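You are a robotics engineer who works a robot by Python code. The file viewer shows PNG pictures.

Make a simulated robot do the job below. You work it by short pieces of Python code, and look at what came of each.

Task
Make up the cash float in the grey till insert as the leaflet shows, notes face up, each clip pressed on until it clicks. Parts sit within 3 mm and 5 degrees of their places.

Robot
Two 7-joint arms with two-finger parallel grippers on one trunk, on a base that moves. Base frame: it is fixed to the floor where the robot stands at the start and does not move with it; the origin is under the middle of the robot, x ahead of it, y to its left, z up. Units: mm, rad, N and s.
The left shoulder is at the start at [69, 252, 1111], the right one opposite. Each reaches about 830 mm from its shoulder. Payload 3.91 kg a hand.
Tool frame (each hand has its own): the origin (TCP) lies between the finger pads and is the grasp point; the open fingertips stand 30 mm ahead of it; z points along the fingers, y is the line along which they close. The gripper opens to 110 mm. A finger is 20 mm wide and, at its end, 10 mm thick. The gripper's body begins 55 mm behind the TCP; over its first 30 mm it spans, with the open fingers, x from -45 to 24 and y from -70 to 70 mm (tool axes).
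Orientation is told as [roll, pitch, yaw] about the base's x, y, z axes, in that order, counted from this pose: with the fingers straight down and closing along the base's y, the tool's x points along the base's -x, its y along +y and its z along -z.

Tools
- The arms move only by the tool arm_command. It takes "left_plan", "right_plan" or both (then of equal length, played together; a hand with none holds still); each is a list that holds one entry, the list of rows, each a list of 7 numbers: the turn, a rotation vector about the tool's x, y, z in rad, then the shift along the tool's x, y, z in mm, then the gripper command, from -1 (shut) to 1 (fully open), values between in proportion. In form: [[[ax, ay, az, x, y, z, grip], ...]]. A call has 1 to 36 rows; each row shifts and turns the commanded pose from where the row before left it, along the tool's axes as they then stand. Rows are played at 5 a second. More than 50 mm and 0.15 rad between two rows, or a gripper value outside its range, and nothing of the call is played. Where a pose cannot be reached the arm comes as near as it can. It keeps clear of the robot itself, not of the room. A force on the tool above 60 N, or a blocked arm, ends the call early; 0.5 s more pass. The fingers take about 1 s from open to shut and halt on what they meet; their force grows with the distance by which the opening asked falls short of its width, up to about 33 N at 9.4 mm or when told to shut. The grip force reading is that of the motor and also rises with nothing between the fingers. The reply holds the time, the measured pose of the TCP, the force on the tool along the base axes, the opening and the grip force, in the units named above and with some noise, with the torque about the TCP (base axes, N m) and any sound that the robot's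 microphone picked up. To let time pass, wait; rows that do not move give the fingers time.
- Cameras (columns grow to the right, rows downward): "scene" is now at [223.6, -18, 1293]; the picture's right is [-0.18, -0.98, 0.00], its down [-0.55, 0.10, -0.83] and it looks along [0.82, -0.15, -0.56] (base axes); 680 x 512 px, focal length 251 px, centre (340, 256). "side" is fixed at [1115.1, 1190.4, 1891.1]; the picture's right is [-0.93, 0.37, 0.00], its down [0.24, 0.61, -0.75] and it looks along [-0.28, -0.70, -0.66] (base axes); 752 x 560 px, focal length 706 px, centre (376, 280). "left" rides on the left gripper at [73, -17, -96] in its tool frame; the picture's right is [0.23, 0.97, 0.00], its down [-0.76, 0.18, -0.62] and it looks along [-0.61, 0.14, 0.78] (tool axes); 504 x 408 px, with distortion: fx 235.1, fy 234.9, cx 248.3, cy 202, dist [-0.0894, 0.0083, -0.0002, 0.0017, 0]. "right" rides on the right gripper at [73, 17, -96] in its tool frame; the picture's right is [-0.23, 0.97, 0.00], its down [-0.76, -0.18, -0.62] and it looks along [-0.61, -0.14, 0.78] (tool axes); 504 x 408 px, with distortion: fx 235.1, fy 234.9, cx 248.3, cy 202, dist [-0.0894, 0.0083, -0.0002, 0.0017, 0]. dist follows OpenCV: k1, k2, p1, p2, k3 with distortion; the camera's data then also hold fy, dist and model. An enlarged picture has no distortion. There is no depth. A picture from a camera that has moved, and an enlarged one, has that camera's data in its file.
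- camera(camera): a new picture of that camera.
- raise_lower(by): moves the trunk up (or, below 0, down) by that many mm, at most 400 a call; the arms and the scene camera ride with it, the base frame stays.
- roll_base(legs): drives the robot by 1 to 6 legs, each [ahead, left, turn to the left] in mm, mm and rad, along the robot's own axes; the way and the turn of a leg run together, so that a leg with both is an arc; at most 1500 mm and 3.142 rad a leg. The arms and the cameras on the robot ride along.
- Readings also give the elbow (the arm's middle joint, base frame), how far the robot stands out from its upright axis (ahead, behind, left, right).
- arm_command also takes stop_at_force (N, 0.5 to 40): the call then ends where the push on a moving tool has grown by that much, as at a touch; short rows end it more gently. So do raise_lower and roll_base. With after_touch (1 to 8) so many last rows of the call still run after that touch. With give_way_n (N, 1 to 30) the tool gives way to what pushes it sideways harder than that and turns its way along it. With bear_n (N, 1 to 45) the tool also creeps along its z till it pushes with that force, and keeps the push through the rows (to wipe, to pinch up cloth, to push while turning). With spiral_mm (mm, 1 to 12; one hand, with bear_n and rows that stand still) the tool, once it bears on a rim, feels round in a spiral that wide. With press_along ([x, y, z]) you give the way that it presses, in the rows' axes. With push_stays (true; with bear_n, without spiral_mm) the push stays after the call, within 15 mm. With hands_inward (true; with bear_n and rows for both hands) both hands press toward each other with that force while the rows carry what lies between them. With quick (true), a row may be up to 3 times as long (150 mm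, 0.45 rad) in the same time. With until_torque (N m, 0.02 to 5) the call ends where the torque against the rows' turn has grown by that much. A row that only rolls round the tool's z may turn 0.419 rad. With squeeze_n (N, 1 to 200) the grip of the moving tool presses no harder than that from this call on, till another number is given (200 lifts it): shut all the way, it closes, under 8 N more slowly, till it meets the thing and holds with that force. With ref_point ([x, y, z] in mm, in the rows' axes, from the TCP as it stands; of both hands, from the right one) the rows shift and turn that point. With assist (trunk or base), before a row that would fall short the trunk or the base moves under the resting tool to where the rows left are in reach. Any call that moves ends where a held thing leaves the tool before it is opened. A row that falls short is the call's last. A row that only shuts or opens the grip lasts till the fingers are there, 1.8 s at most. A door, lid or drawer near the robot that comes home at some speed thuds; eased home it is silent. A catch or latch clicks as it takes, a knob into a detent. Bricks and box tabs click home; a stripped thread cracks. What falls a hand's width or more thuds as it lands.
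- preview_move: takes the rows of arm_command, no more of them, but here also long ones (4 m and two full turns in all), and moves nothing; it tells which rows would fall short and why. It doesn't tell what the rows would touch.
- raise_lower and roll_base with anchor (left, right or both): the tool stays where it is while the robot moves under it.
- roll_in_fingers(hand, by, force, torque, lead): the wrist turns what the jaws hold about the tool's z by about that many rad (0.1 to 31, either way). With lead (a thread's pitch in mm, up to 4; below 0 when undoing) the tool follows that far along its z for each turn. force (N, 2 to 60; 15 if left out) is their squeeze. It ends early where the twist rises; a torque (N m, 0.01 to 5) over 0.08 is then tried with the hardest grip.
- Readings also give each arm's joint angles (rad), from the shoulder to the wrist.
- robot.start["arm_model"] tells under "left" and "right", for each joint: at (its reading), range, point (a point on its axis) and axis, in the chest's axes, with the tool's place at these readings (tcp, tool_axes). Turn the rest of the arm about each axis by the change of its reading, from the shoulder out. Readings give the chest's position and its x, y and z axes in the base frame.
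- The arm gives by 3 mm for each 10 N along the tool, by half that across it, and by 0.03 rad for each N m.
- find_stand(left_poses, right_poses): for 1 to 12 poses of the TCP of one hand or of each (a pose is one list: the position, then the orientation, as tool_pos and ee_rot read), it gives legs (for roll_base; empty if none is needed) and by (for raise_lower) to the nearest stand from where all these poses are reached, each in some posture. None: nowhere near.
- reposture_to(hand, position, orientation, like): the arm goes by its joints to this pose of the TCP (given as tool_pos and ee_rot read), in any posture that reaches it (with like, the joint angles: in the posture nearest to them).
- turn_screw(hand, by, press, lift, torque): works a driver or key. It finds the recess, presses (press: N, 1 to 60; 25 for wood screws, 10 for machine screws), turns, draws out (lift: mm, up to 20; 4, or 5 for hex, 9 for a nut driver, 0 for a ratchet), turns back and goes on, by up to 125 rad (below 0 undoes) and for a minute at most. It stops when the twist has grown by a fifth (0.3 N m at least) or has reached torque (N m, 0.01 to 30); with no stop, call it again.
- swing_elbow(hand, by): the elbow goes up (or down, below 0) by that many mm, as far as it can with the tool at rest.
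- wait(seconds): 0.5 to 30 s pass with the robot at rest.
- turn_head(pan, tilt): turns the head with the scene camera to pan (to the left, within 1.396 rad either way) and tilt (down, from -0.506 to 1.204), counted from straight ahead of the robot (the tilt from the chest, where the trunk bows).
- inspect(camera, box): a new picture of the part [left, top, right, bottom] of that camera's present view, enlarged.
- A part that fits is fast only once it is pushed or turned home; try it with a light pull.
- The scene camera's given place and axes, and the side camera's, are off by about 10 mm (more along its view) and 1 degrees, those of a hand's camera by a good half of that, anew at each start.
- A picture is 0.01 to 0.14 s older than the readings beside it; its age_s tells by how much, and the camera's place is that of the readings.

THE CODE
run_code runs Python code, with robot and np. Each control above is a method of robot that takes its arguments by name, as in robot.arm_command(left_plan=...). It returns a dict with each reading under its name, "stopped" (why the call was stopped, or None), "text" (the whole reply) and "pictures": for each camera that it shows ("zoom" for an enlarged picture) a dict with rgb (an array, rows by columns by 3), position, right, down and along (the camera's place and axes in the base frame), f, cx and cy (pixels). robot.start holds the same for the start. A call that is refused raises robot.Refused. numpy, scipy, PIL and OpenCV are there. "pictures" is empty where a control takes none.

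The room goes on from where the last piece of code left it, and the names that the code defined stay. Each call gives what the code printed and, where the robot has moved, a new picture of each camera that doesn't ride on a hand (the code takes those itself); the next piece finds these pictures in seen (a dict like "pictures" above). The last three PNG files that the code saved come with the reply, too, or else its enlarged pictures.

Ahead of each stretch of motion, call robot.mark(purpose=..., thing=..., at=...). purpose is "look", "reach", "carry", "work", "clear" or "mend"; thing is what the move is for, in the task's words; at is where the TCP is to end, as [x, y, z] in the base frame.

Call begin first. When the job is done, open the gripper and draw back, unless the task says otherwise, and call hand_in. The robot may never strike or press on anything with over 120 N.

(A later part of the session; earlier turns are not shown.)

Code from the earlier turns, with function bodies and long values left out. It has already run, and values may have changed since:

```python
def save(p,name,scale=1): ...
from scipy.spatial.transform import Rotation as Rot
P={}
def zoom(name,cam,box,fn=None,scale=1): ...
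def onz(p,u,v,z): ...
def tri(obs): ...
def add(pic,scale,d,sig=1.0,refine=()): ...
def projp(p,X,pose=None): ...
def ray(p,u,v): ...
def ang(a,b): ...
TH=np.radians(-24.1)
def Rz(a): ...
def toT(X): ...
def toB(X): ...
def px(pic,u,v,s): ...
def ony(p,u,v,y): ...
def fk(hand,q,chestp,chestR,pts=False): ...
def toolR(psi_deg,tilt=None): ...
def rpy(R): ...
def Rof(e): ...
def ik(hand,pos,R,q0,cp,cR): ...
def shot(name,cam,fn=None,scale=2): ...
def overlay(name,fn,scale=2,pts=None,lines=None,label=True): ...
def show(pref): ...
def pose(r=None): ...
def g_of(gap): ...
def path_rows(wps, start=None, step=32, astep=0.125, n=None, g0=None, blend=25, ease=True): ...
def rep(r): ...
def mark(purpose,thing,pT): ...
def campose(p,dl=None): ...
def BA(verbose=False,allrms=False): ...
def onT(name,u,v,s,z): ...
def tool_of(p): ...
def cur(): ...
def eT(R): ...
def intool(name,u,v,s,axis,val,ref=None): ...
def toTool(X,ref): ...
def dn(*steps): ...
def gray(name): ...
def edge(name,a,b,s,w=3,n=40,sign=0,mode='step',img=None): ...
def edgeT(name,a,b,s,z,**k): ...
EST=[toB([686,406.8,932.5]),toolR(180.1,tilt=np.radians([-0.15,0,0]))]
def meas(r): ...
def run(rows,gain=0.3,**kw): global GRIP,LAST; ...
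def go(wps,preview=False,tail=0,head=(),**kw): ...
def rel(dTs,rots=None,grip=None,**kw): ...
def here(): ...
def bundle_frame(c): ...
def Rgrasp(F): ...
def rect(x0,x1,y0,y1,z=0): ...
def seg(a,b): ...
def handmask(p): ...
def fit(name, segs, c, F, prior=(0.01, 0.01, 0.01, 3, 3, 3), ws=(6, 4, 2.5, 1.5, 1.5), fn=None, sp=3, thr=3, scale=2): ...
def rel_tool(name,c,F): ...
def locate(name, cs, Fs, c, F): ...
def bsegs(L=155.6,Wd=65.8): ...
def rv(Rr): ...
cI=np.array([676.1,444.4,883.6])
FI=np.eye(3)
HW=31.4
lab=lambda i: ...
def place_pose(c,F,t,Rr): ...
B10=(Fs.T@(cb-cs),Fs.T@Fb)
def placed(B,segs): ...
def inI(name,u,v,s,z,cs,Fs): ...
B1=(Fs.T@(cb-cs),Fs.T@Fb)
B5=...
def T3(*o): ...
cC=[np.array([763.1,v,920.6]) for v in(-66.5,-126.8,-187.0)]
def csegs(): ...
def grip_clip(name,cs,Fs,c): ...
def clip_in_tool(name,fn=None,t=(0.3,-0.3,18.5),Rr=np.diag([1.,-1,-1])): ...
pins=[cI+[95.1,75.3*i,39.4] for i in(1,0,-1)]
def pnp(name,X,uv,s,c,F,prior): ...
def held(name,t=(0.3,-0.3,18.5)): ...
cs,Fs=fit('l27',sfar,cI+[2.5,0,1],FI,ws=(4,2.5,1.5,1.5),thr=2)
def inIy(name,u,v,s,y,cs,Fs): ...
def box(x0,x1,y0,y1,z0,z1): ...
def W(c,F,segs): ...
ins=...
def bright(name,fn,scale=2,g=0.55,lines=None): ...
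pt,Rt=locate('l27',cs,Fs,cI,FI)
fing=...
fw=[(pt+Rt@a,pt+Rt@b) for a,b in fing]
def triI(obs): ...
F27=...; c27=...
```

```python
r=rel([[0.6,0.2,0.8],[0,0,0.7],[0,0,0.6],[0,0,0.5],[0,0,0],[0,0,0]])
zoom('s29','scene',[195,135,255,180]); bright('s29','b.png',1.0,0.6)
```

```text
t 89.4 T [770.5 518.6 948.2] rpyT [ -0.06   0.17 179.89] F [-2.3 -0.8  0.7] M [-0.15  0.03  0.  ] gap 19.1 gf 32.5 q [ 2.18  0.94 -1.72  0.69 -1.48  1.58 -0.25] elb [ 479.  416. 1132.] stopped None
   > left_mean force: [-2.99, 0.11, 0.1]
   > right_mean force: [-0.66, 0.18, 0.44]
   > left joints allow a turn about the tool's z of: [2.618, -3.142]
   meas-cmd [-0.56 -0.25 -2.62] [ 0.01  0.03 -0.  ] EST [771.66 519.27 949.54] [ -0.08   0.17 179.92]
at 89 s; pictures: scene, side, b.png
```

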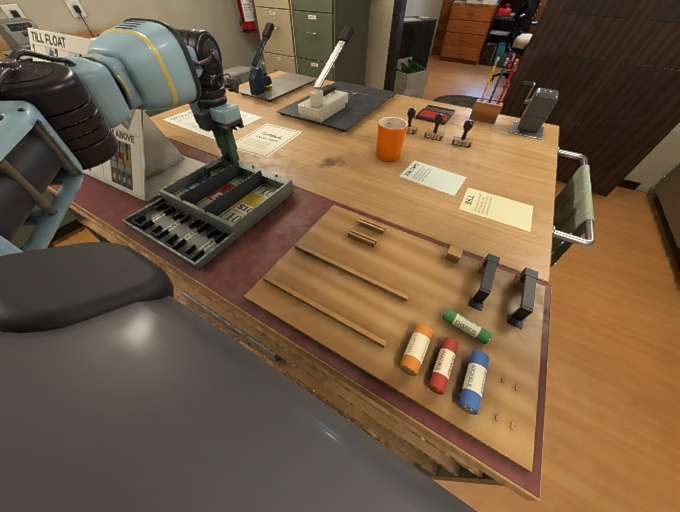

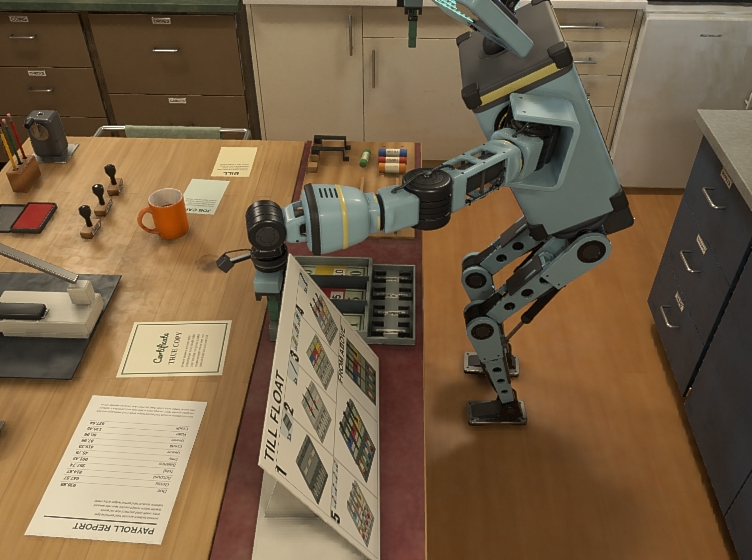

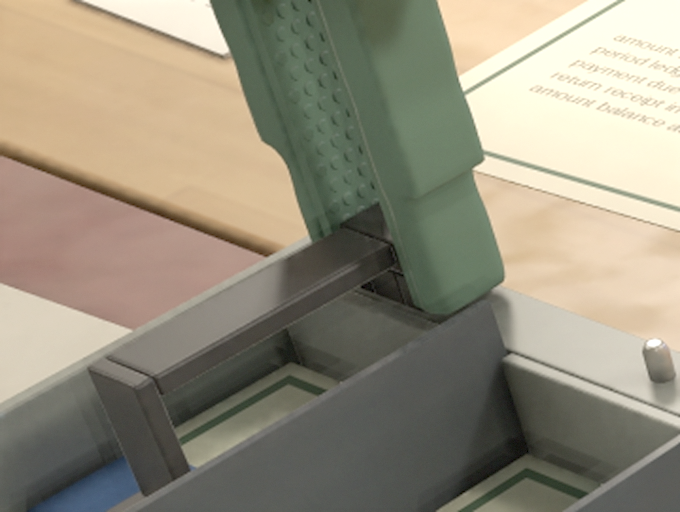

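```python
r=rel([[-0.3,0,0.8],[0,0,0.8],[0,0,0],[0,0,0]])
```

```text
t 90.3 T [770.6 518.7 948.2] rpyT [ -0.06   0.11 179.89] F [-3.  -2.1 -4.1] M [-0.17  0.03  0.  ] gap 19.1 gf 32.3 q [ 2.18  0.94 -1.72  0.69 -1.48  1.58 -0.25] elb [ 480.  414. 1132.] stopped None
   > left_mean force: [-2.81, -0.77, -4.33]
   > right_mean force: [-0.59, -0.15, 0.0]
   > left joints allow a turn about the tool's z of: [2.618, -3.142]
   meas-cmd [-0.07 -0.16 -3.41] [ 0.    0.06 -0.  ] EST [771.28 519.11 947.73] [ -0.08   0.1  179.92]
at 90 s; pictures: scene, side
```

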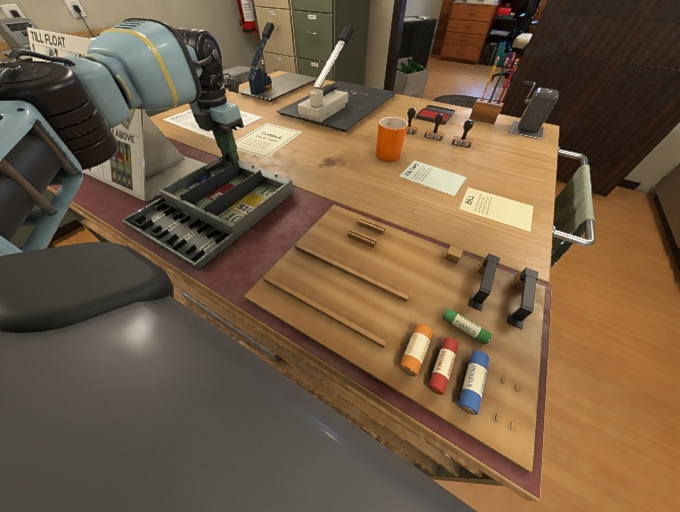

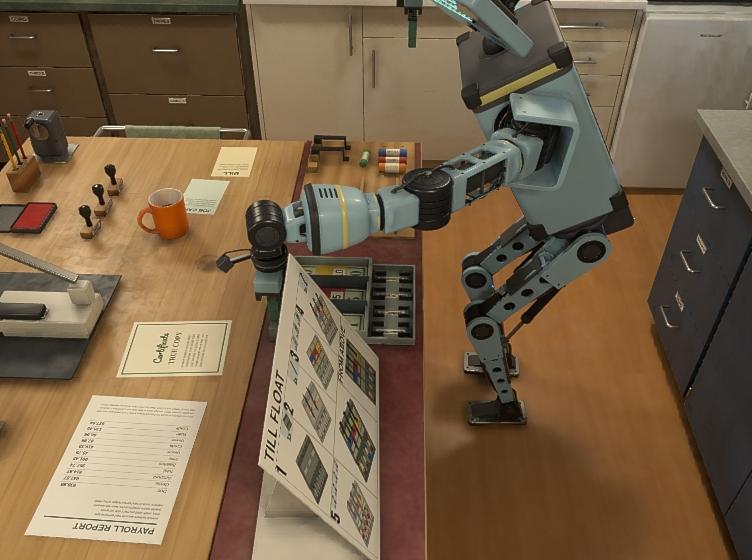

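```python
EST[0],EST[1]=toB([769.4,519.8,947.2]),toolR(180)
mark('clear','clip',[769,519,985])
run([[0,0,0,0,0,0,g_of(32)]])
h=here()
mark('reach','second clip',cC[1]+[0,0,18])
go([(h+[0,0,38],toolR(180),g_of(32)),([755,200,988],toolR(180),g_of(34)),(cC[1]+[-5,40,62],toolR(180),g_of(36)),(cC[1]+[0,0,42],toolR(180),g_of(36))],blend=18,tail=2)
zoom('l30a','left',[190,100,330,260])
cs,Fs=fit('l30a',csegs(),cC[1]+[1,0,0],np.eye(3),prior=(.003,.003,.02,3,3,2),ws=(10,6,4,2.5,1.5),fn='a.png',sp=1)
print(cs,rel_tool('l30a',cs,Fs)[0])
```

```text
t 91.3 T [770.5 518.7 948.2] rpyT [ -0.06   0.17 179.89] F [-0.1  0.1 -0.1] M [-0.   -0.02  0.  ] gap 32.0 gf 0.0 q [ 2.18  0.94 -1.72  0.69 -1.48  1.58 -0.25] elb [ 480.  414. 1132.] stopped None
   > left_mean force: [-0.08, -0.13, 0.09]
   > right_mean force: [0.02, 0.05, 0.03]
   > left joints allow a turn about the tool's z of: [2.618, -3.142]
   meas-cmd [ 1.8  -0.59  0.51] [ 0.07 -0.15 -0.08] EST [769.94 519.62 947.35] [ -0.02   0.04 179.98]
t 96.7 T [ 760.4 -128.8  962.5] rpyT [ -0.23  -0.11 179.37] F [-0.2  0.   0. ] M [-0.04 -0.01 -0.01] gap 36.1 gf 0.1 q [ 2.2  -0.02 -1.65  1.06 -1.42  1.57  1.07] elb [ 590.  129. 1146.] stopped None
   > left_mean force: [0.06, -0.66, -0.2]
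   > right_mean force: [0.28, 0.15, -0.16]
   > left joints allow a turn about the tool's z of: [4.014, -1.92]
   meas-cmd [-2.86 -1.59 -0.05] [ 0.29  0.1  -0.61] EST [ 760.24 -128.39  962.55] [ -0.29  -0.1  179.39]
fit l30a n 203 med 0.12 out 17 d [-0.07  0.66  0.33] [ 0.01  0.02 -0.21]
[ 764.03433569 -126.13616422  920.92832302] [ 3.9876234  -1.58931123 41.68015281]
at 97 s; pictures: scene, side, a.png
```

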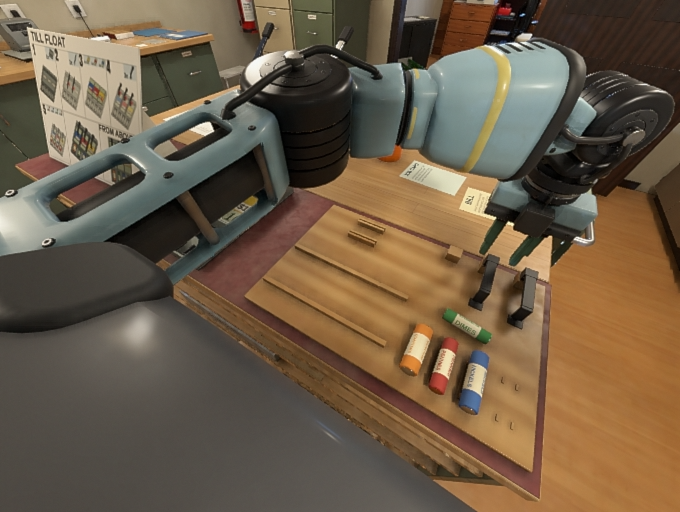

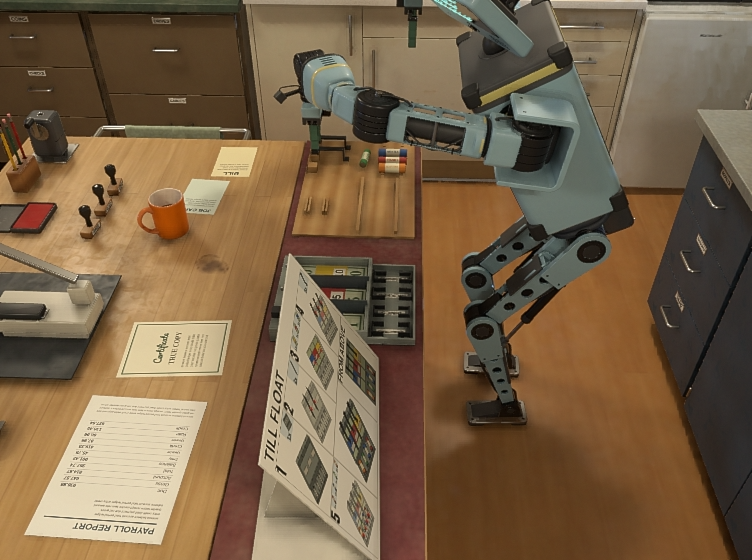

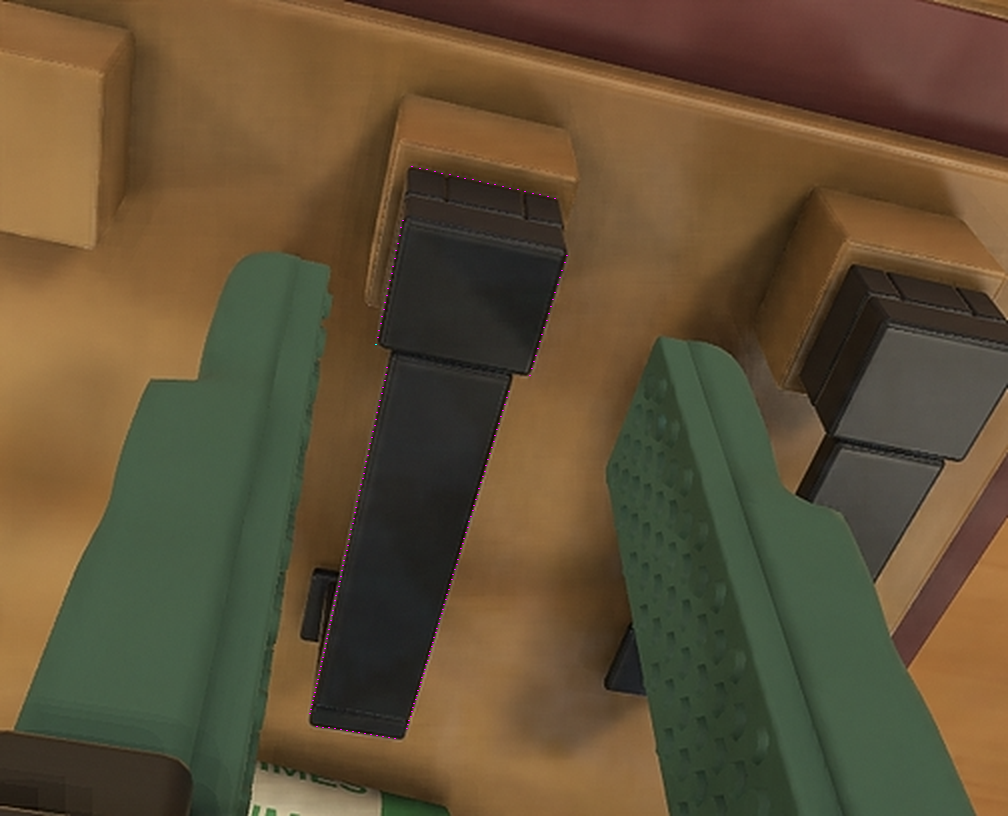

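```python
def lower_on_clip(name,cs,Fs,c,nm):
    t_,R_=rel_tool(name,cs,Fs); a0=tool_of(P[name]); r0=pose()
    pt,Rt=locate(name,cs,Fs,c,np.eye(3)); EST[0],EST[1]=pt,Rt
    tgt=c+[-0.5,0,18.0]
    go([(tgt+[0,0,12],toolR(180),g_of(32)),(tgt,toolR(180),g_of(29))],step=8,blend=5,tail=1)
    zoom(nm,'left',[190,110,330,270]); a1=tool_of(P[nm]); r1=pose()
    print('by camera places',(a1[1].T@(a0[0]+a0[1]@t_-a1[0])).round(2),'by readings',(r1[1].T@(r0[0]+r0[1]@t_-r1[0])).round(2))
    sg=seg((-9,-10,-.3),(9,-10,-.3))+seg((-9,10,-.3),(9,10,-.3))+seg((9,-10,-16),(9,10,-16))+seg((-68,8,-.3),(-11,8,-.3))+seg((-68,-8,-.3),(-11,-8,-.3))
    c2,F2=fit(nm,sg,cs,Fs,prior=(.003,.003,.02,3,3,3),ws=(10,6,4,2.5,1.5),fn='a.png',sp=1)
    t2,R2=rel_tool(nm,c2,F2); print('by fit',t2.round(2),rv(R2)); return t2,R2
tc,Rc=lower_on_clip('l30a',cs,Fs,cC[1],'l31a')
r=run([[0,0,0,0,0,0,-1]])
```

```text
t 98.4 T [ 763.7 -126.8  939.9] rpyT [ -0.11  -0.06 179.83] F [-0.3  0.3  0.2] M [ 0.01 -0.02 -0.01] gap 28.9 gf 0.0 q [ 2.17 -0.01 -1.67  1.06 -1.44  1.53  1.07] elb [ 590.  131. 1136.] stopped None
   > left joints allow a turn about the tool's z of: [4.014, -1.92]
   meas-cmd [1.73 0.63 0.76] [ 0.09 -0.04 -0.11] EST [ 763.12 -126.61  938.83] [ -0.03   0.01 179.97]
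by camera places [-0.93  0.61 17.88] by readings [ 0.59  0.37 19.08]
fit l31a n 169 med 0.13 out 14 d [ 1.48 -0.13 -0.76] [ 0.07  1.99 -0.54]
by fit [ 0.55  0.74 18.65] [ 0.01 -2.14  0.71]
t 99.0 T [ 763.8 -126.9  940. ] rpyT [ -0.11  -0.06 179.83] F [ 0.4 -0.1 -0.1] M [ 0.02 -0.02 -0.01] gap 19.4 gf 32.4 q [ 2.17 -0.01 -1.67  1.06 -1.44  1.53  1.07] elb [ 590.  131. 1136.] stopped None
   > left_mean force: [-0.14, 0.23, 0.09]
   > right_mean force: [-0.08, -0.01, 0.13]
   > left joints allow a turn about the tool's z of: [4.014, -1.92]
   meas-cmd [1.25 0.4  0.62] [ 0.07 -0.03 -0.07] EST [ 763.49 -126.49  939.01] [ -0.05   0.02 179.95]
at 99 s; pictures: scene, side, a.png
```

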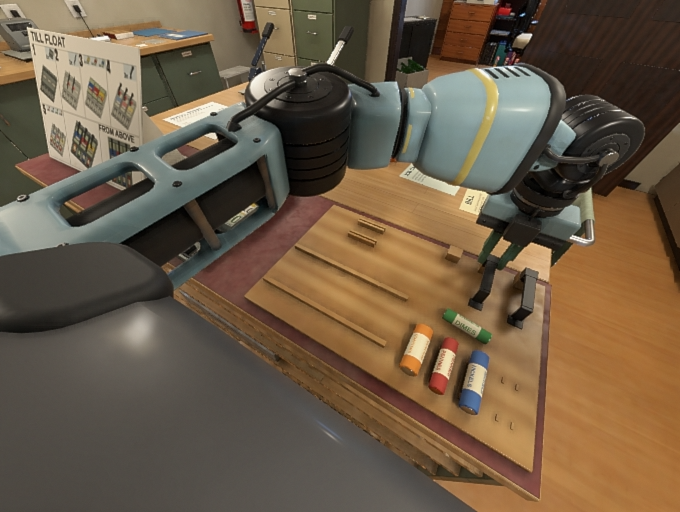

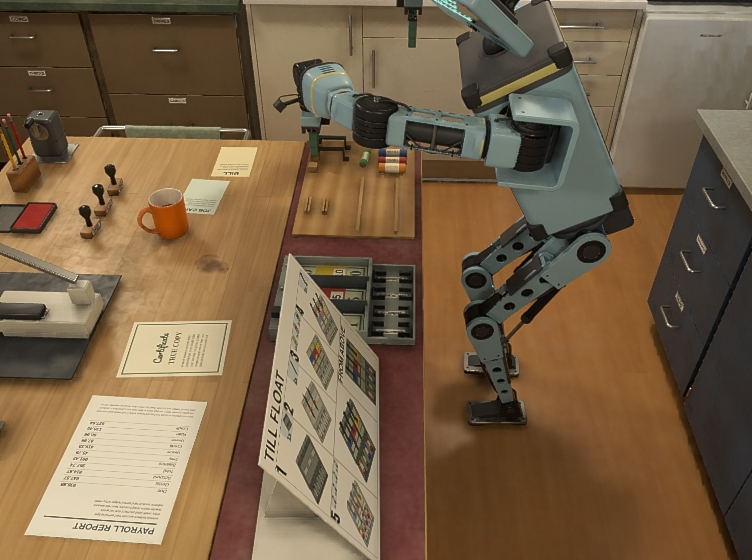

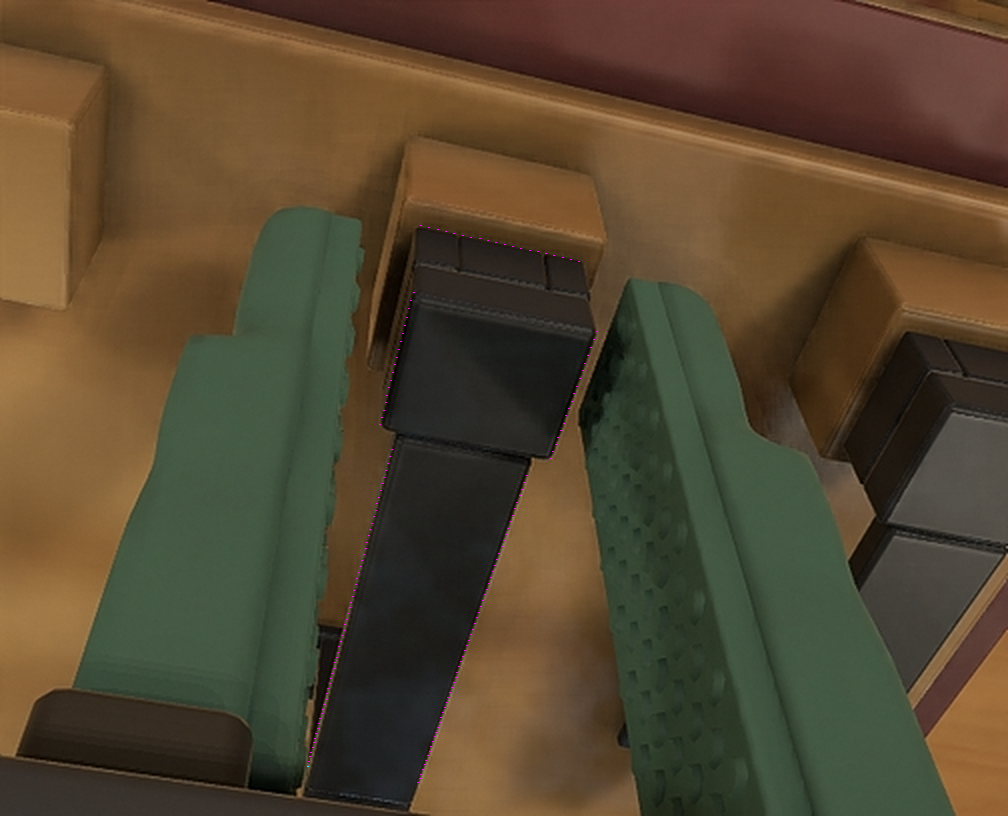

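```python
h=here()
mark('carry','second clip',pins[1]+[0,0,26])
hv=pins[1]+[-0.3,0,5+15.3+18.5]
go([(h+[0,0,47],toolR(180),-1),([762,0,998],toolR(180),-1),(hv+[0,-12,36],toolR(180),-1),(hv+[0,0,12],toolR(180),-1),(hv,toolR(180),-1)],blend=14,tail=2)
shot('l32','left'); zoom('l32a','left',[205,95,325,235],'a.png',2)
zoom('s32','scene',[212,140,292,200]); bright('s32','b.png',1.8,0.6)
```

```text
t 103.9 T [769.3 445.4 960.5] rpyT [ -0.11  -0.06 179.83] F [ 0.4 -0.   0.4] M [ 0.01  0.   -0.02] gap 19.3 gf 33.1 q [ 2.22  1.01 -1.7   1.05 -1.5   1.6   0.04] elb [ 463.  429. 1137.] stopped None
   > left_mean force: [-0.01, 0.35, -0.35]
   > right_mean force: [0.07, -0.11, -0.01]
   > left joints allow a turn about the tool's z of: [2.967, -2.967]
   meas-cmd [-1.4   1.03 -1.71] [ 0.12 -0.   -0.1 ] EST [770.48 444.71 961.29] [ -0.04   0.   179.97]
at 104 s; pictures: scene, side, a.png, b.png
```

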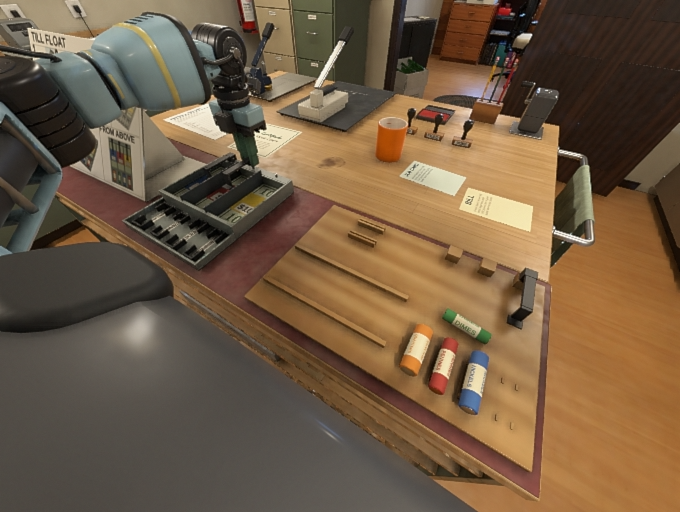

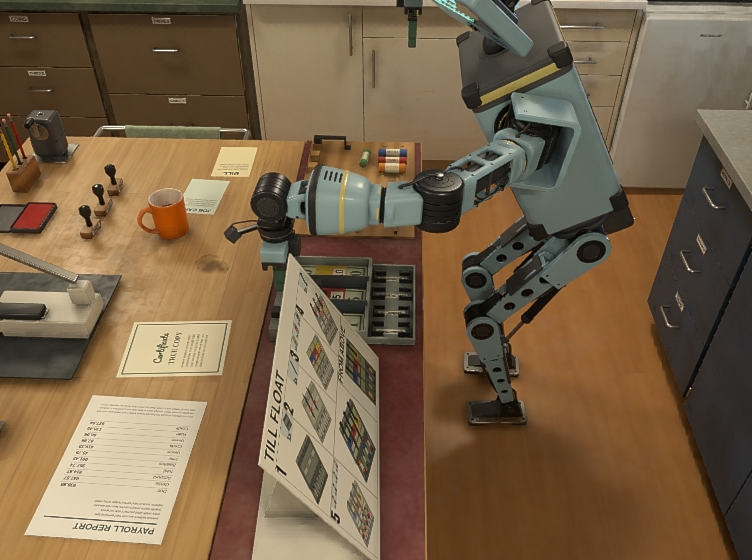

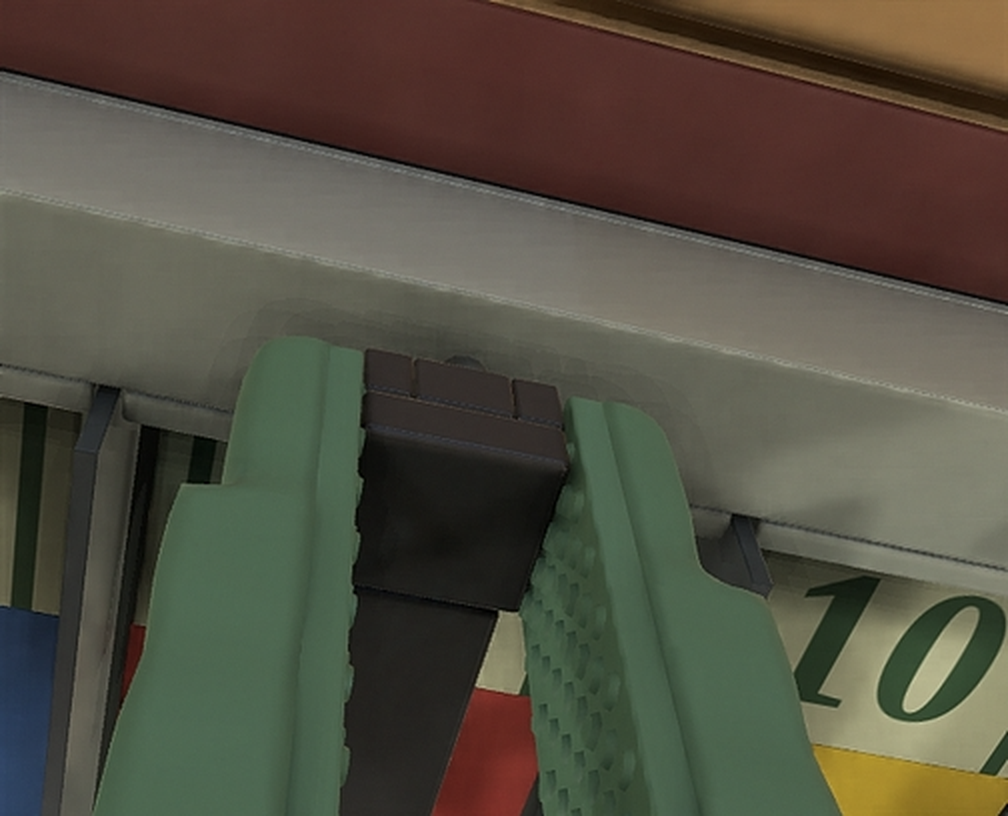

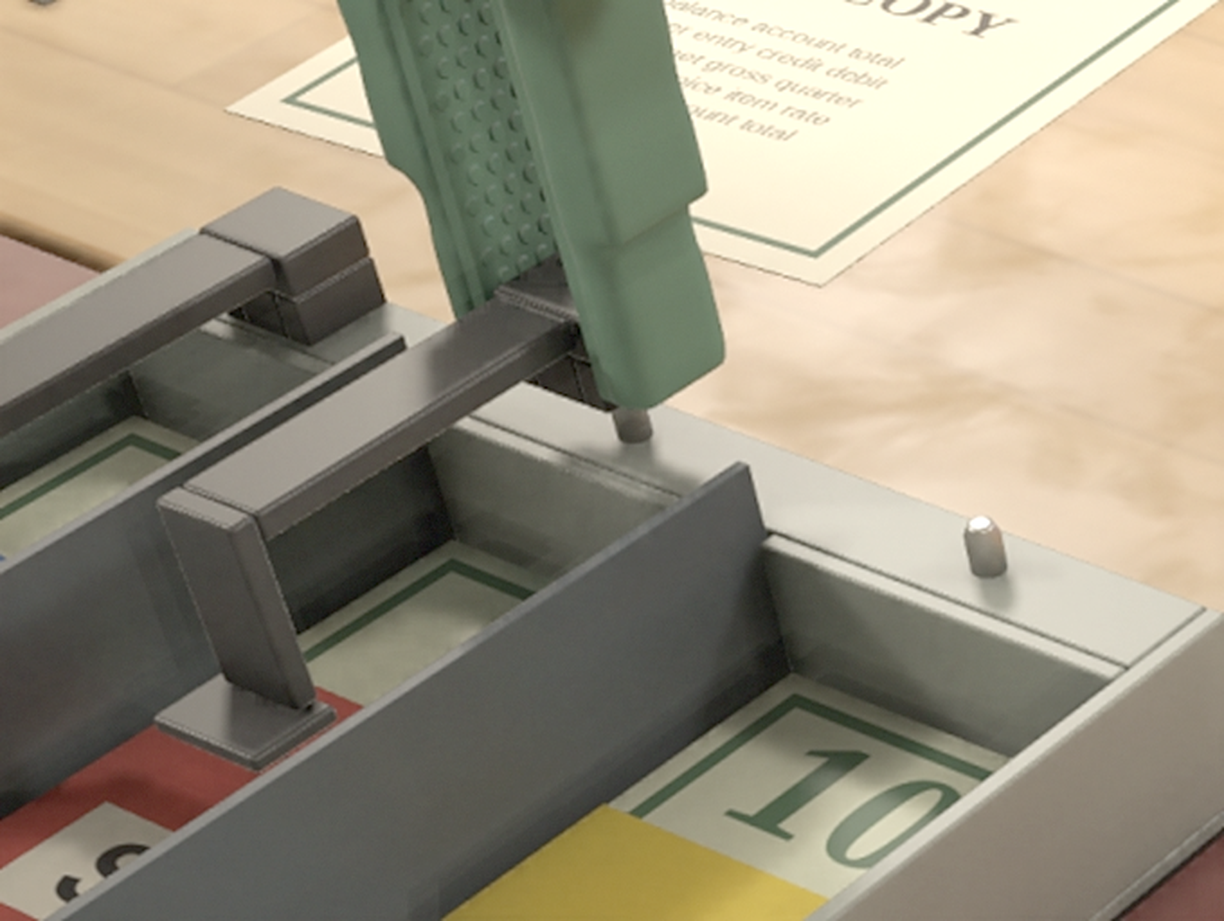

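```python
sfar2=seg((40,114.9,HW),(103,114.9,HW))+seg((-20,-114.9,HW),(103,-114.9,HW))+seg((104.8,-110,HW),(104.8,55,HW))+placed(B10,seg((35,-33,.3),(35,20,.3)))+placed(B1,seg((35,-30,.3),(35,-13,.3))+seg((35,13,.3),(35,30,.3)))
cs,Fs=fit('l32',sfar2,cI+[1,0,0],FI,ws=(4,2.5,1.5,1.5),thr=2,fn='a.png')
c32,F32=pnp('s32',[(95,-75.3,39.4),(95,-75.3,31.4),(95,0,31.4),(85.2,-111.9,31.4),(104.8,-111.9,31.4)],[(981,524),(989,565),(635,432),(1127,668),(1205,609)],1.8,cI,FI,(.0005,.0005,.0005,2,2,2))
print('arm junction R',triI([('l32a',497,611,2,cs,Fs),('s32',570,323,1.8,c32,F32)]))
print('arm junction L',triI([('l32a',357,588,2,cs,Fs),('s32',497,296,1.8,c32,F32)]))
print('pin far edge',inI('l32a',465,356,2,HW,cs,Fs))
print('seated: junction R',inIy('s32',270,258,1.8,75.3-7.8,c32,F32),'head top fr',inIy('s32',358,218,1.8,65.4,c32,F32),'bottom nr',inIy('s32',310,345,1.8,65.4,c32,F32),'bottom fr',inIy('s32',386,302,1.8,65.4,c32,F32))
t0,Rt=tool_of(P['l32']); print('by in-hand pose',(Fs.T@(toT(t0+Rt@[0.3,0,18.5])-cs)).round(2))
```

```text
fit l32 n 120 med 0.13 out 6 d [ 0.62 -0.24 -0.36] [-0.13 -0.1   0.13]
pnp rms 1.35 [ 1.75  1.93 -1.57] [ 0.03  0.   -0.02]
arm junction R (array([83.87, -6.3 , 58.27]), [0.22, 0.22])
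arm junction L (array([83.45,  8.22, 58.72]), [0.65, 0.65])
pin far edge [97.49 -0.52 31.4 ]
seated: junction R [85.96 67.5  47.59] head top fr [103.53  65.4   47.35] bottom nr [86.39 65.4  32.41] bottom fr [103.69  65.4   32.15]
by in-hand pose [92.44  0.96 57.78]
at 104 s; pictures: a.png
```

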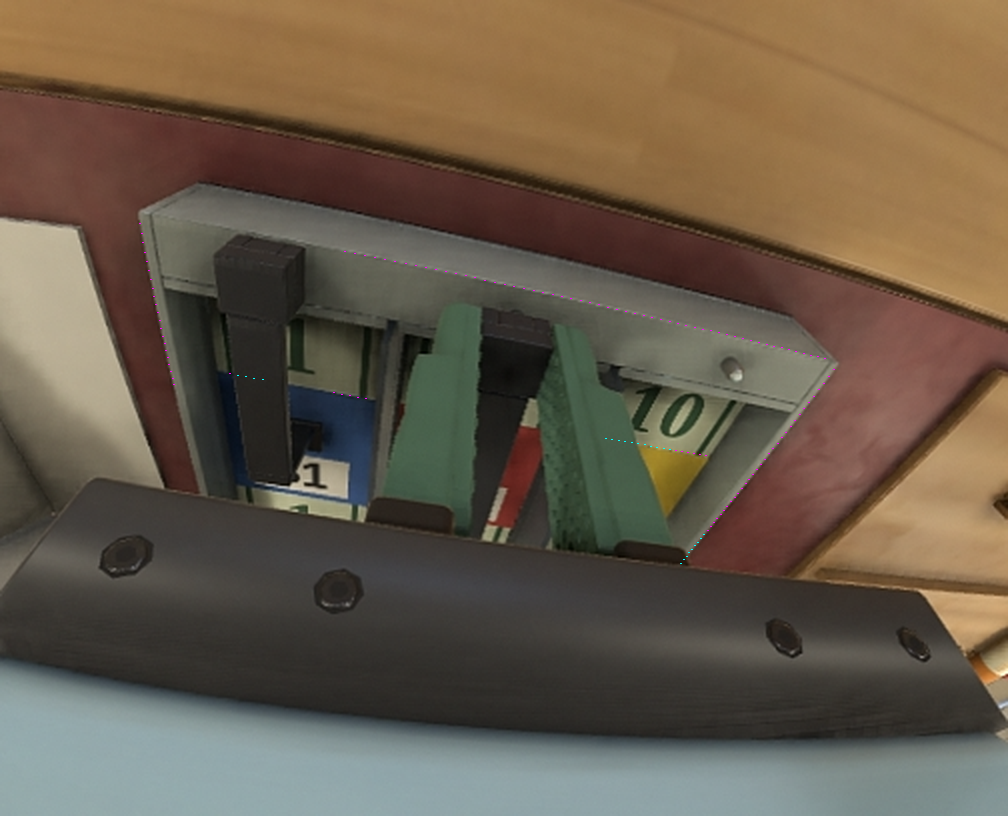

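```python
tc=np.array([0.4,0,18.1])
pt,Rt=locate('l32',cs,Fs,cI,FI); EST[0],EST[1]=pt,Rt
mark('work','second clip',pins[1]+[0,0,26])
r=rel([[1.2,-0.5,-0.4],[1.1,-0.5,-0.4],[0,0,0]],stop_at_force=5)
def head_now(nm,sg):
    global cs,Fs
    shot(nm,'left'); cs,Fs=fit(nm,sg,cI+[1,0,0],FI,ws=(4,2.5,1.5,1.5),thr=2)
    t0,Rt=tool_of(P[nm]); x=Fs.T@(toT(t0+Rt@tc)-cs); print('head top in insert',x.round(2),np.degrees(Rot.from_matrix(Fs.T@Rz(TH).T@Rt@np.diag([1.,-1,-1])).as_rotvec()).round(2)); return x
x=head_now('l33',sfar2)
```

```text
t 104.7 T [773.8 443.1 960. ] rpyT [ -0.11  -0.06 179.83] F [0.5 0.4 0. ] M [ 0.    0.02 -0.02] gap 19.3 gf 33.1 q [ 2.22  1.   -1.7   1.04 -1.5   1.6   0.04] elb [ 465.  426. 1138.] stopped None
   > left joints allow a turn about the tool's z of: [2.967, -2.967]
   meas-cmd [ 2.29 -0.29  0.62] [-0.1  -0.07  0.08] EST [771.24 444.19 959.26] [ -0.23  -0.02 179.86]
fit l33 n 118 med 0.13 out 3 d [ 0.04  0.65 -0.09] [ 0.02 -0.15  0.12]
head top in insert [95.31 -0.28 57.53] [ 0.18  0.04 -0.12]
at 105 s; pictures: scene, side
```

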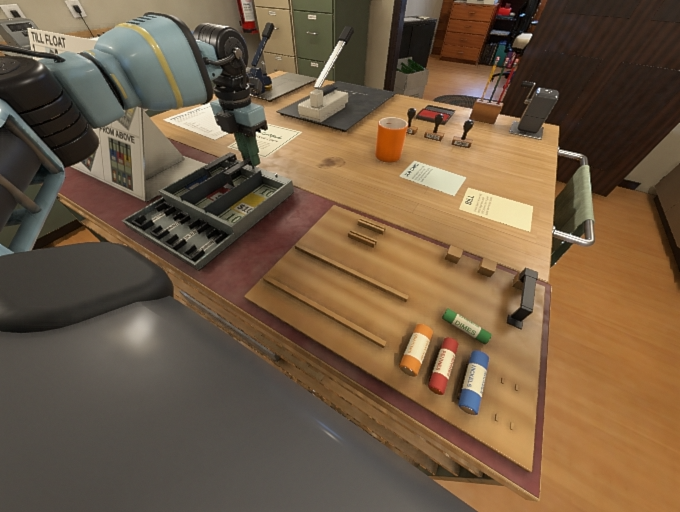

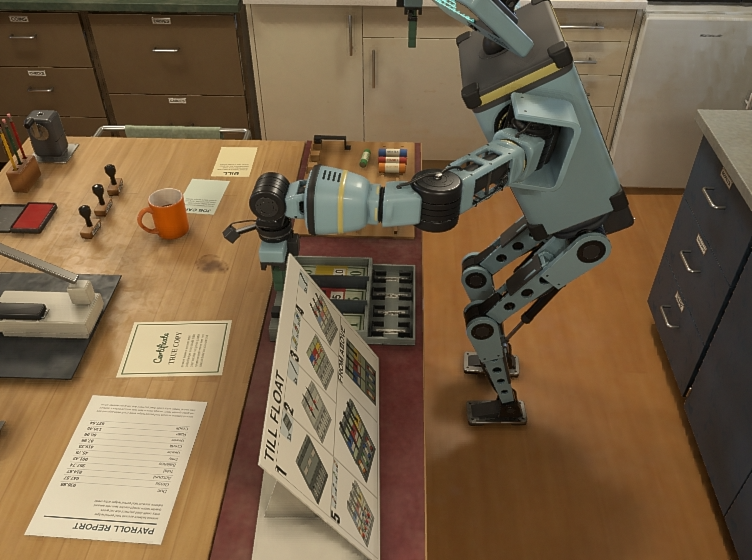

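```python
r=rel([[-0.2,0.15,-1]]+dn(1,1,1,1,1,1,1,1,0.8,0.8,0.6,0.6),stop_at_force=7)
```

```text
t 107.6 T [771.1 443.2 949.1] rpyT [ -0.11  -0.06 179.83] F [-0.7  0.3  2.5] M [ 0.01 -0.02  0.04] gap 19.3 gf 33.2 q [ 2.2   1.   -1.7   1.05 -1.5   1.58  0.05] elb [ 465.  427. 1133.] stopped None
   > left joints allow a turn about the tool's z of: [2.967, -2.967]
   > heard: snap
   meas-cmd [ 0.08 -0.93  1.01] [-0.11  0.01  0.06] EST [771.06 444.06 947.77] [ -0.2   -0.02 179.87]
at 108 s; pictures: scene, side
```

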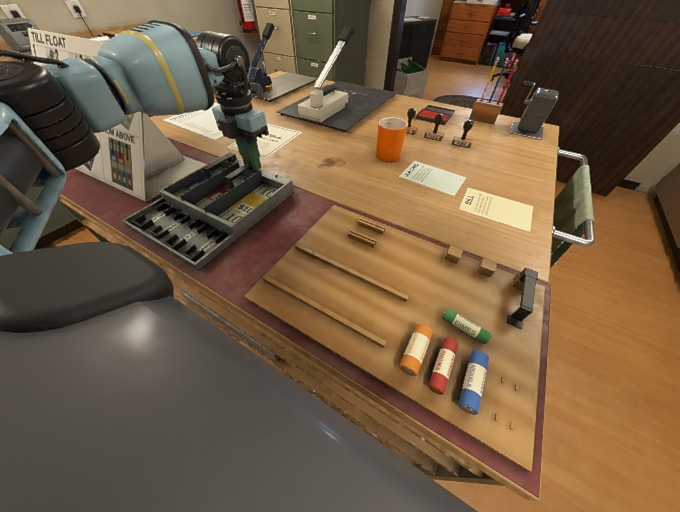

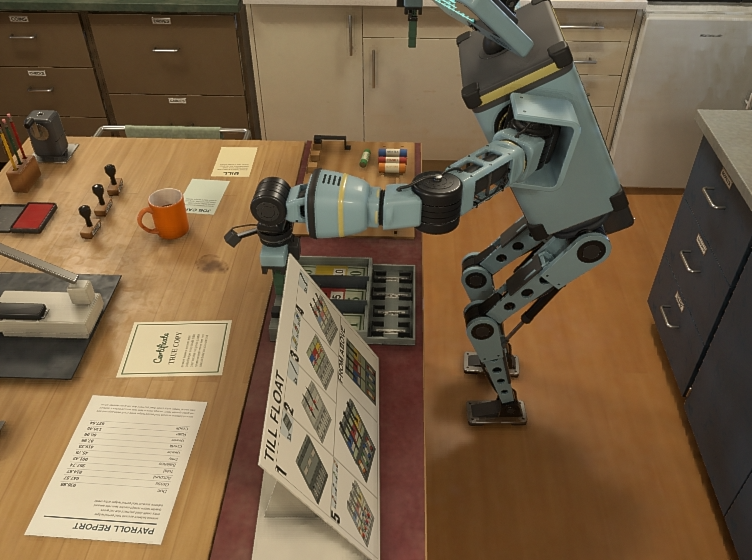

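```python
def pull():
    r=rel([[0,0,1],[0,0,0.9],[0,0,0.8],[0,0,0],[0,0,0]]); return r['left_mean force'][2]
fz=pull()
if fz<-1.2:
    EST[0],EST[1]=toB([770.8,444.3,950.2]),toolR(180)
    mark('clear','second clip',[771,444,988])
    run([[0,0,0,0,0,0,g_of(32)]])
    h=here()
    mark('reach','third clip',cC[2]+[0,0,18])
    go([(h+[0,0,38],toolR(180),g_of(32)),([755,150,988],toolR(180),g_of(34)),(cC[2]+[-5,40,62],toolR(180),g_of(36)),(cC[2]+[0,0,42],toolR(180),g_of(36))],blend=18,tail=2)
    zoom('l34a','left',[190,100,330,260])
    cs,Fs=fit('l34a',csegs(),cC[2]+[1,0,0],np.eye(3),prior=(.003,.003,.02,3,3,2),ws=(10,6,4,2.5,1.5),fn='a.png',sp=1)
    print(cs,rel_tool('l34a',cs,Fs)[0])
```

```text
t 108.7 T [771.2 443.3 949.2] rpyT [ -0.11  -0.06 179.83] F [-0.8 -1.9 -6.2] M [-0.01 -0.03  0.04] gap 19.3 gf 33.1 q [ 2.2   1.   -1.7   1.05 -1.5   1.58  0.05] elb [ 464.  426. 1135.] stopped None
   > left_mean force: [-0.46, -0.36, -4.69]
   > right_mean force: [-0.3, 0.0, 0.2]
   > left joints allow a turn about the tool's z of: [2.967, -2.967]
   meas-cmd [ 0.07 -0.63 -1.92] [-0.1   0.01  0.05] EST [771.08 443.88 949.89] [ -0.17  -0.02 179.89]
t 109.7 T [771.3 443.3 949.4] rpyT [ -0.11   0.06 179.94] F [0.6 0.2 0.1] M [-0.02  0.   -0.02] gap 32.2 gf 0.1 q [ 2.2   1.   -1.7   1.05 -1.5   1.58  0.05] elb [ 464.  432. 1134.] stopped None
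   > left_mean force: [-0.21, -0.03, -0.17]
   > right_mean force: [-0.19, 0.37, 0.52]
   > left joints allow a turn about the tool's z of: [2.967, -2.967]
   meas-cmd [ 0.47 -0.82 -1.44] [ 0.11 -0.05 -0.01] EST [770.94 444.05 949.77] [ -0.03   0.01 180.  ]
t 114.9 T [ 764.7 -186.7  965.1] rpyT [   0.     -0.23 -179.88] F [-0.  -0.2  0.4] M [ 0.04 -0.01  0.02] gap 35.7 gf 0.1 q [ 2.19 -0.24 -1.63  0.75 -1.43  1.59  1.  ] elb [ 572.   56. 1146.] stopped None
   > left_mean force: [0.07, 0.03, 0.04]
   > right_mean force: [0.13, -0.7, -0.3]
   > left joints allow a turn about the tool's z of: [4.014, -0.524]
   meas-cmd [1.06 0.8  2.28] [0.02 0.18 0.04] EST [ 763.42 -186.76  963.28] [  -0.01   -0.06 -179.99]
fit l34a n 203 med 0.12 out 19 d [-0.79  1.32 -0.45] [ 0.01 -0.13 -0.26]
[ 763.30619822 -185.67709028  920.14764457] [-0.21535001  0.02645692 44.51719943]
at 115 s; pictures: scene, side, a.png
```

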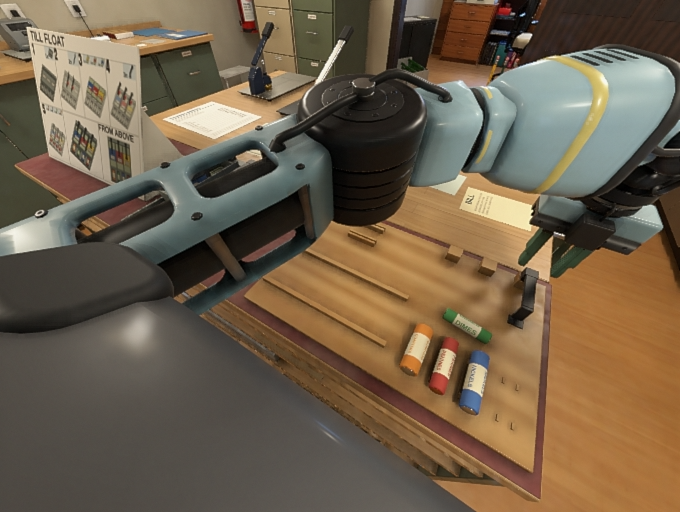

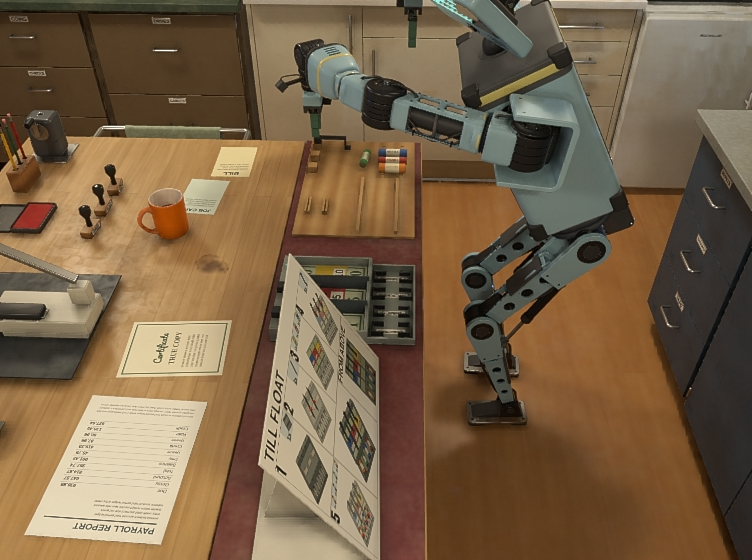

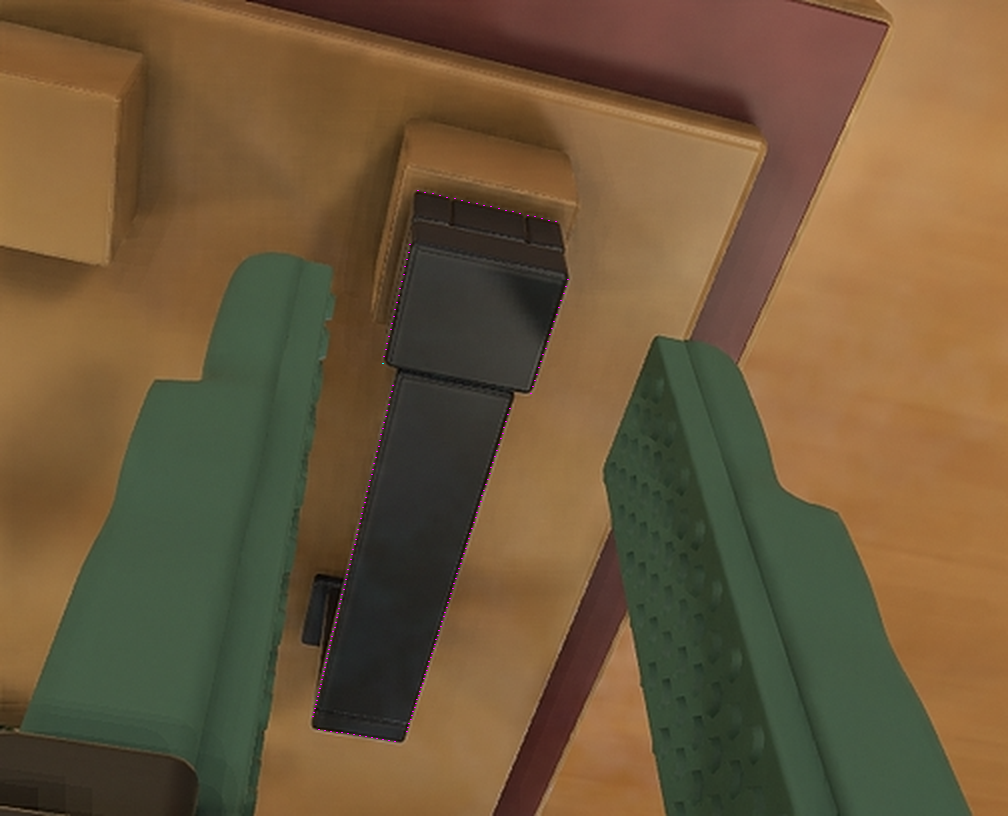

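```python
tc,Rc=lower_on_clip('l34a',cs,Fs,cC[2],'l35a')
r=run([[0,0,0,0,0,0,-1]]); assert 17<r['left_finger_gap']<21
h=here()
mark('carry','third clip',pins[2]+[0,0,26])
hv=pins[2]+[-tc[0]+0.5,0,4+15.3+tc[2]]
go([(h+[0,0,42],toolR(180),-1),([758,-80,992],toolR(180),-1),(hv+[0,-12,34],toolR(180),-1),(hv+[0,0,12],toolR(180),-1),(hv,toolR(180),-1)],blend=14,tail=2)
zoom('l36a','left',[205,95,325,235],'a.png',2)
zoom('s36','scene',[228,146,308,206]); bright('s36','b.png',1.8,0.6)
sfar3=seg((60,114.9,HW),(103,114.9,HW))+seg((20,-114.9,HW),(103,-114.9,HW))+seg((104.8,-110,HW),(104.8,-15,HW))+seg((104.8,15,HW),(104.8,55,HW))+placed(B5,seg((35,-30,.3),(35,-13,.3)))
x=head_now('l36',sfar3)
```

```text
t 116.5 T [ 764.4 -186.5  939.9] rpyT [  0.23  -0.17 179.94] F [-0.1  0.2  0.3] M [ 0.03 -0.02  0.04] gap 28.4 gf 0.0 q [ 2.15 -0.23 -1.66  0.78 -1.45  1.55  1.01] elb [ 575.   59. 1131.] stopped None
   > left joints allow a turn about the tool's z of: [4.014, -1.92]
   meas-cmd [1.52 0.41 0.15] [-0.17  0.11 -0.  ] EST [ 763.06 -186.88  938.65] [  0.05  -0.03 180.  ]
by camera places [-0.53 -1.01 17.45] by readings [-0.03  0.14 19.32]
fit l35a n 165 med 0.11 out 2 d [ 0.18 -1.08  0.38] [-0.01 -0.41  0.23]
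by fit [-0.35  0.08 17.08] [0.1  0.6  0.07]
t 117.1 T [ 764.5 -186.2  938.7] rpyT [  0.23  -0.17 179.94] F [ 0.7 -0.1  0.1] M [0.03 0.   0.01] gap 19.3 gf 32.8 q [ 2.15 -0.23 -1.65  0.78 -1.45  1.55  1.01] elb [ 575.   59. 1131.] stopped None
   > left_mean force: [-0.04, -0.08, 0.43]
   > right_mean force: [0.09, 0.25, 0.31]
   > left joints allow a turn about the tool's z of: [4.014, -1.92]
   meas-cmd [1.02 0.73 0.32] [-0.13  0.08 -0.04] EST [ 763.36 -186.66  938.74] [  0.09  -0.06 179.99]
t 121.8 T [773.4 368.6 957. ] rpyT [  0.06   0.23 179.89] F [ 0.3 -0.3 -0.3] M [ 0.05 -0.01  0.02] gap 19.2 gf 33.1 q [ 2.19  0.98 -1.66  1.25 -1.51  1.6   0.27] elb [ 465.  423. 1136.] stopped None
   > left_mean force: [0.33, 0.19, -0.63]
   > right_mean force: [-0.19, -0.37, 0.28]
   > left joints allow a turn about the tool's z of: [3.142, -2.618]
   meas-cmd [ 1.42  0.13 -2.12] [-0.08 -0.24 -0.04] EST [772.48 369.14 958.74] [  0.02   0.07 179.99]
fit l36 n 51 med 0.1 out 2 d [-0.3   0.21  0.07] [-0.05  0.   -0.08]
head top in insert [ 96.58 -74.8   56.69] [-0.04 -0.26  0.11]
at 122 s; pictures: scene, side, a.png, b.png
```

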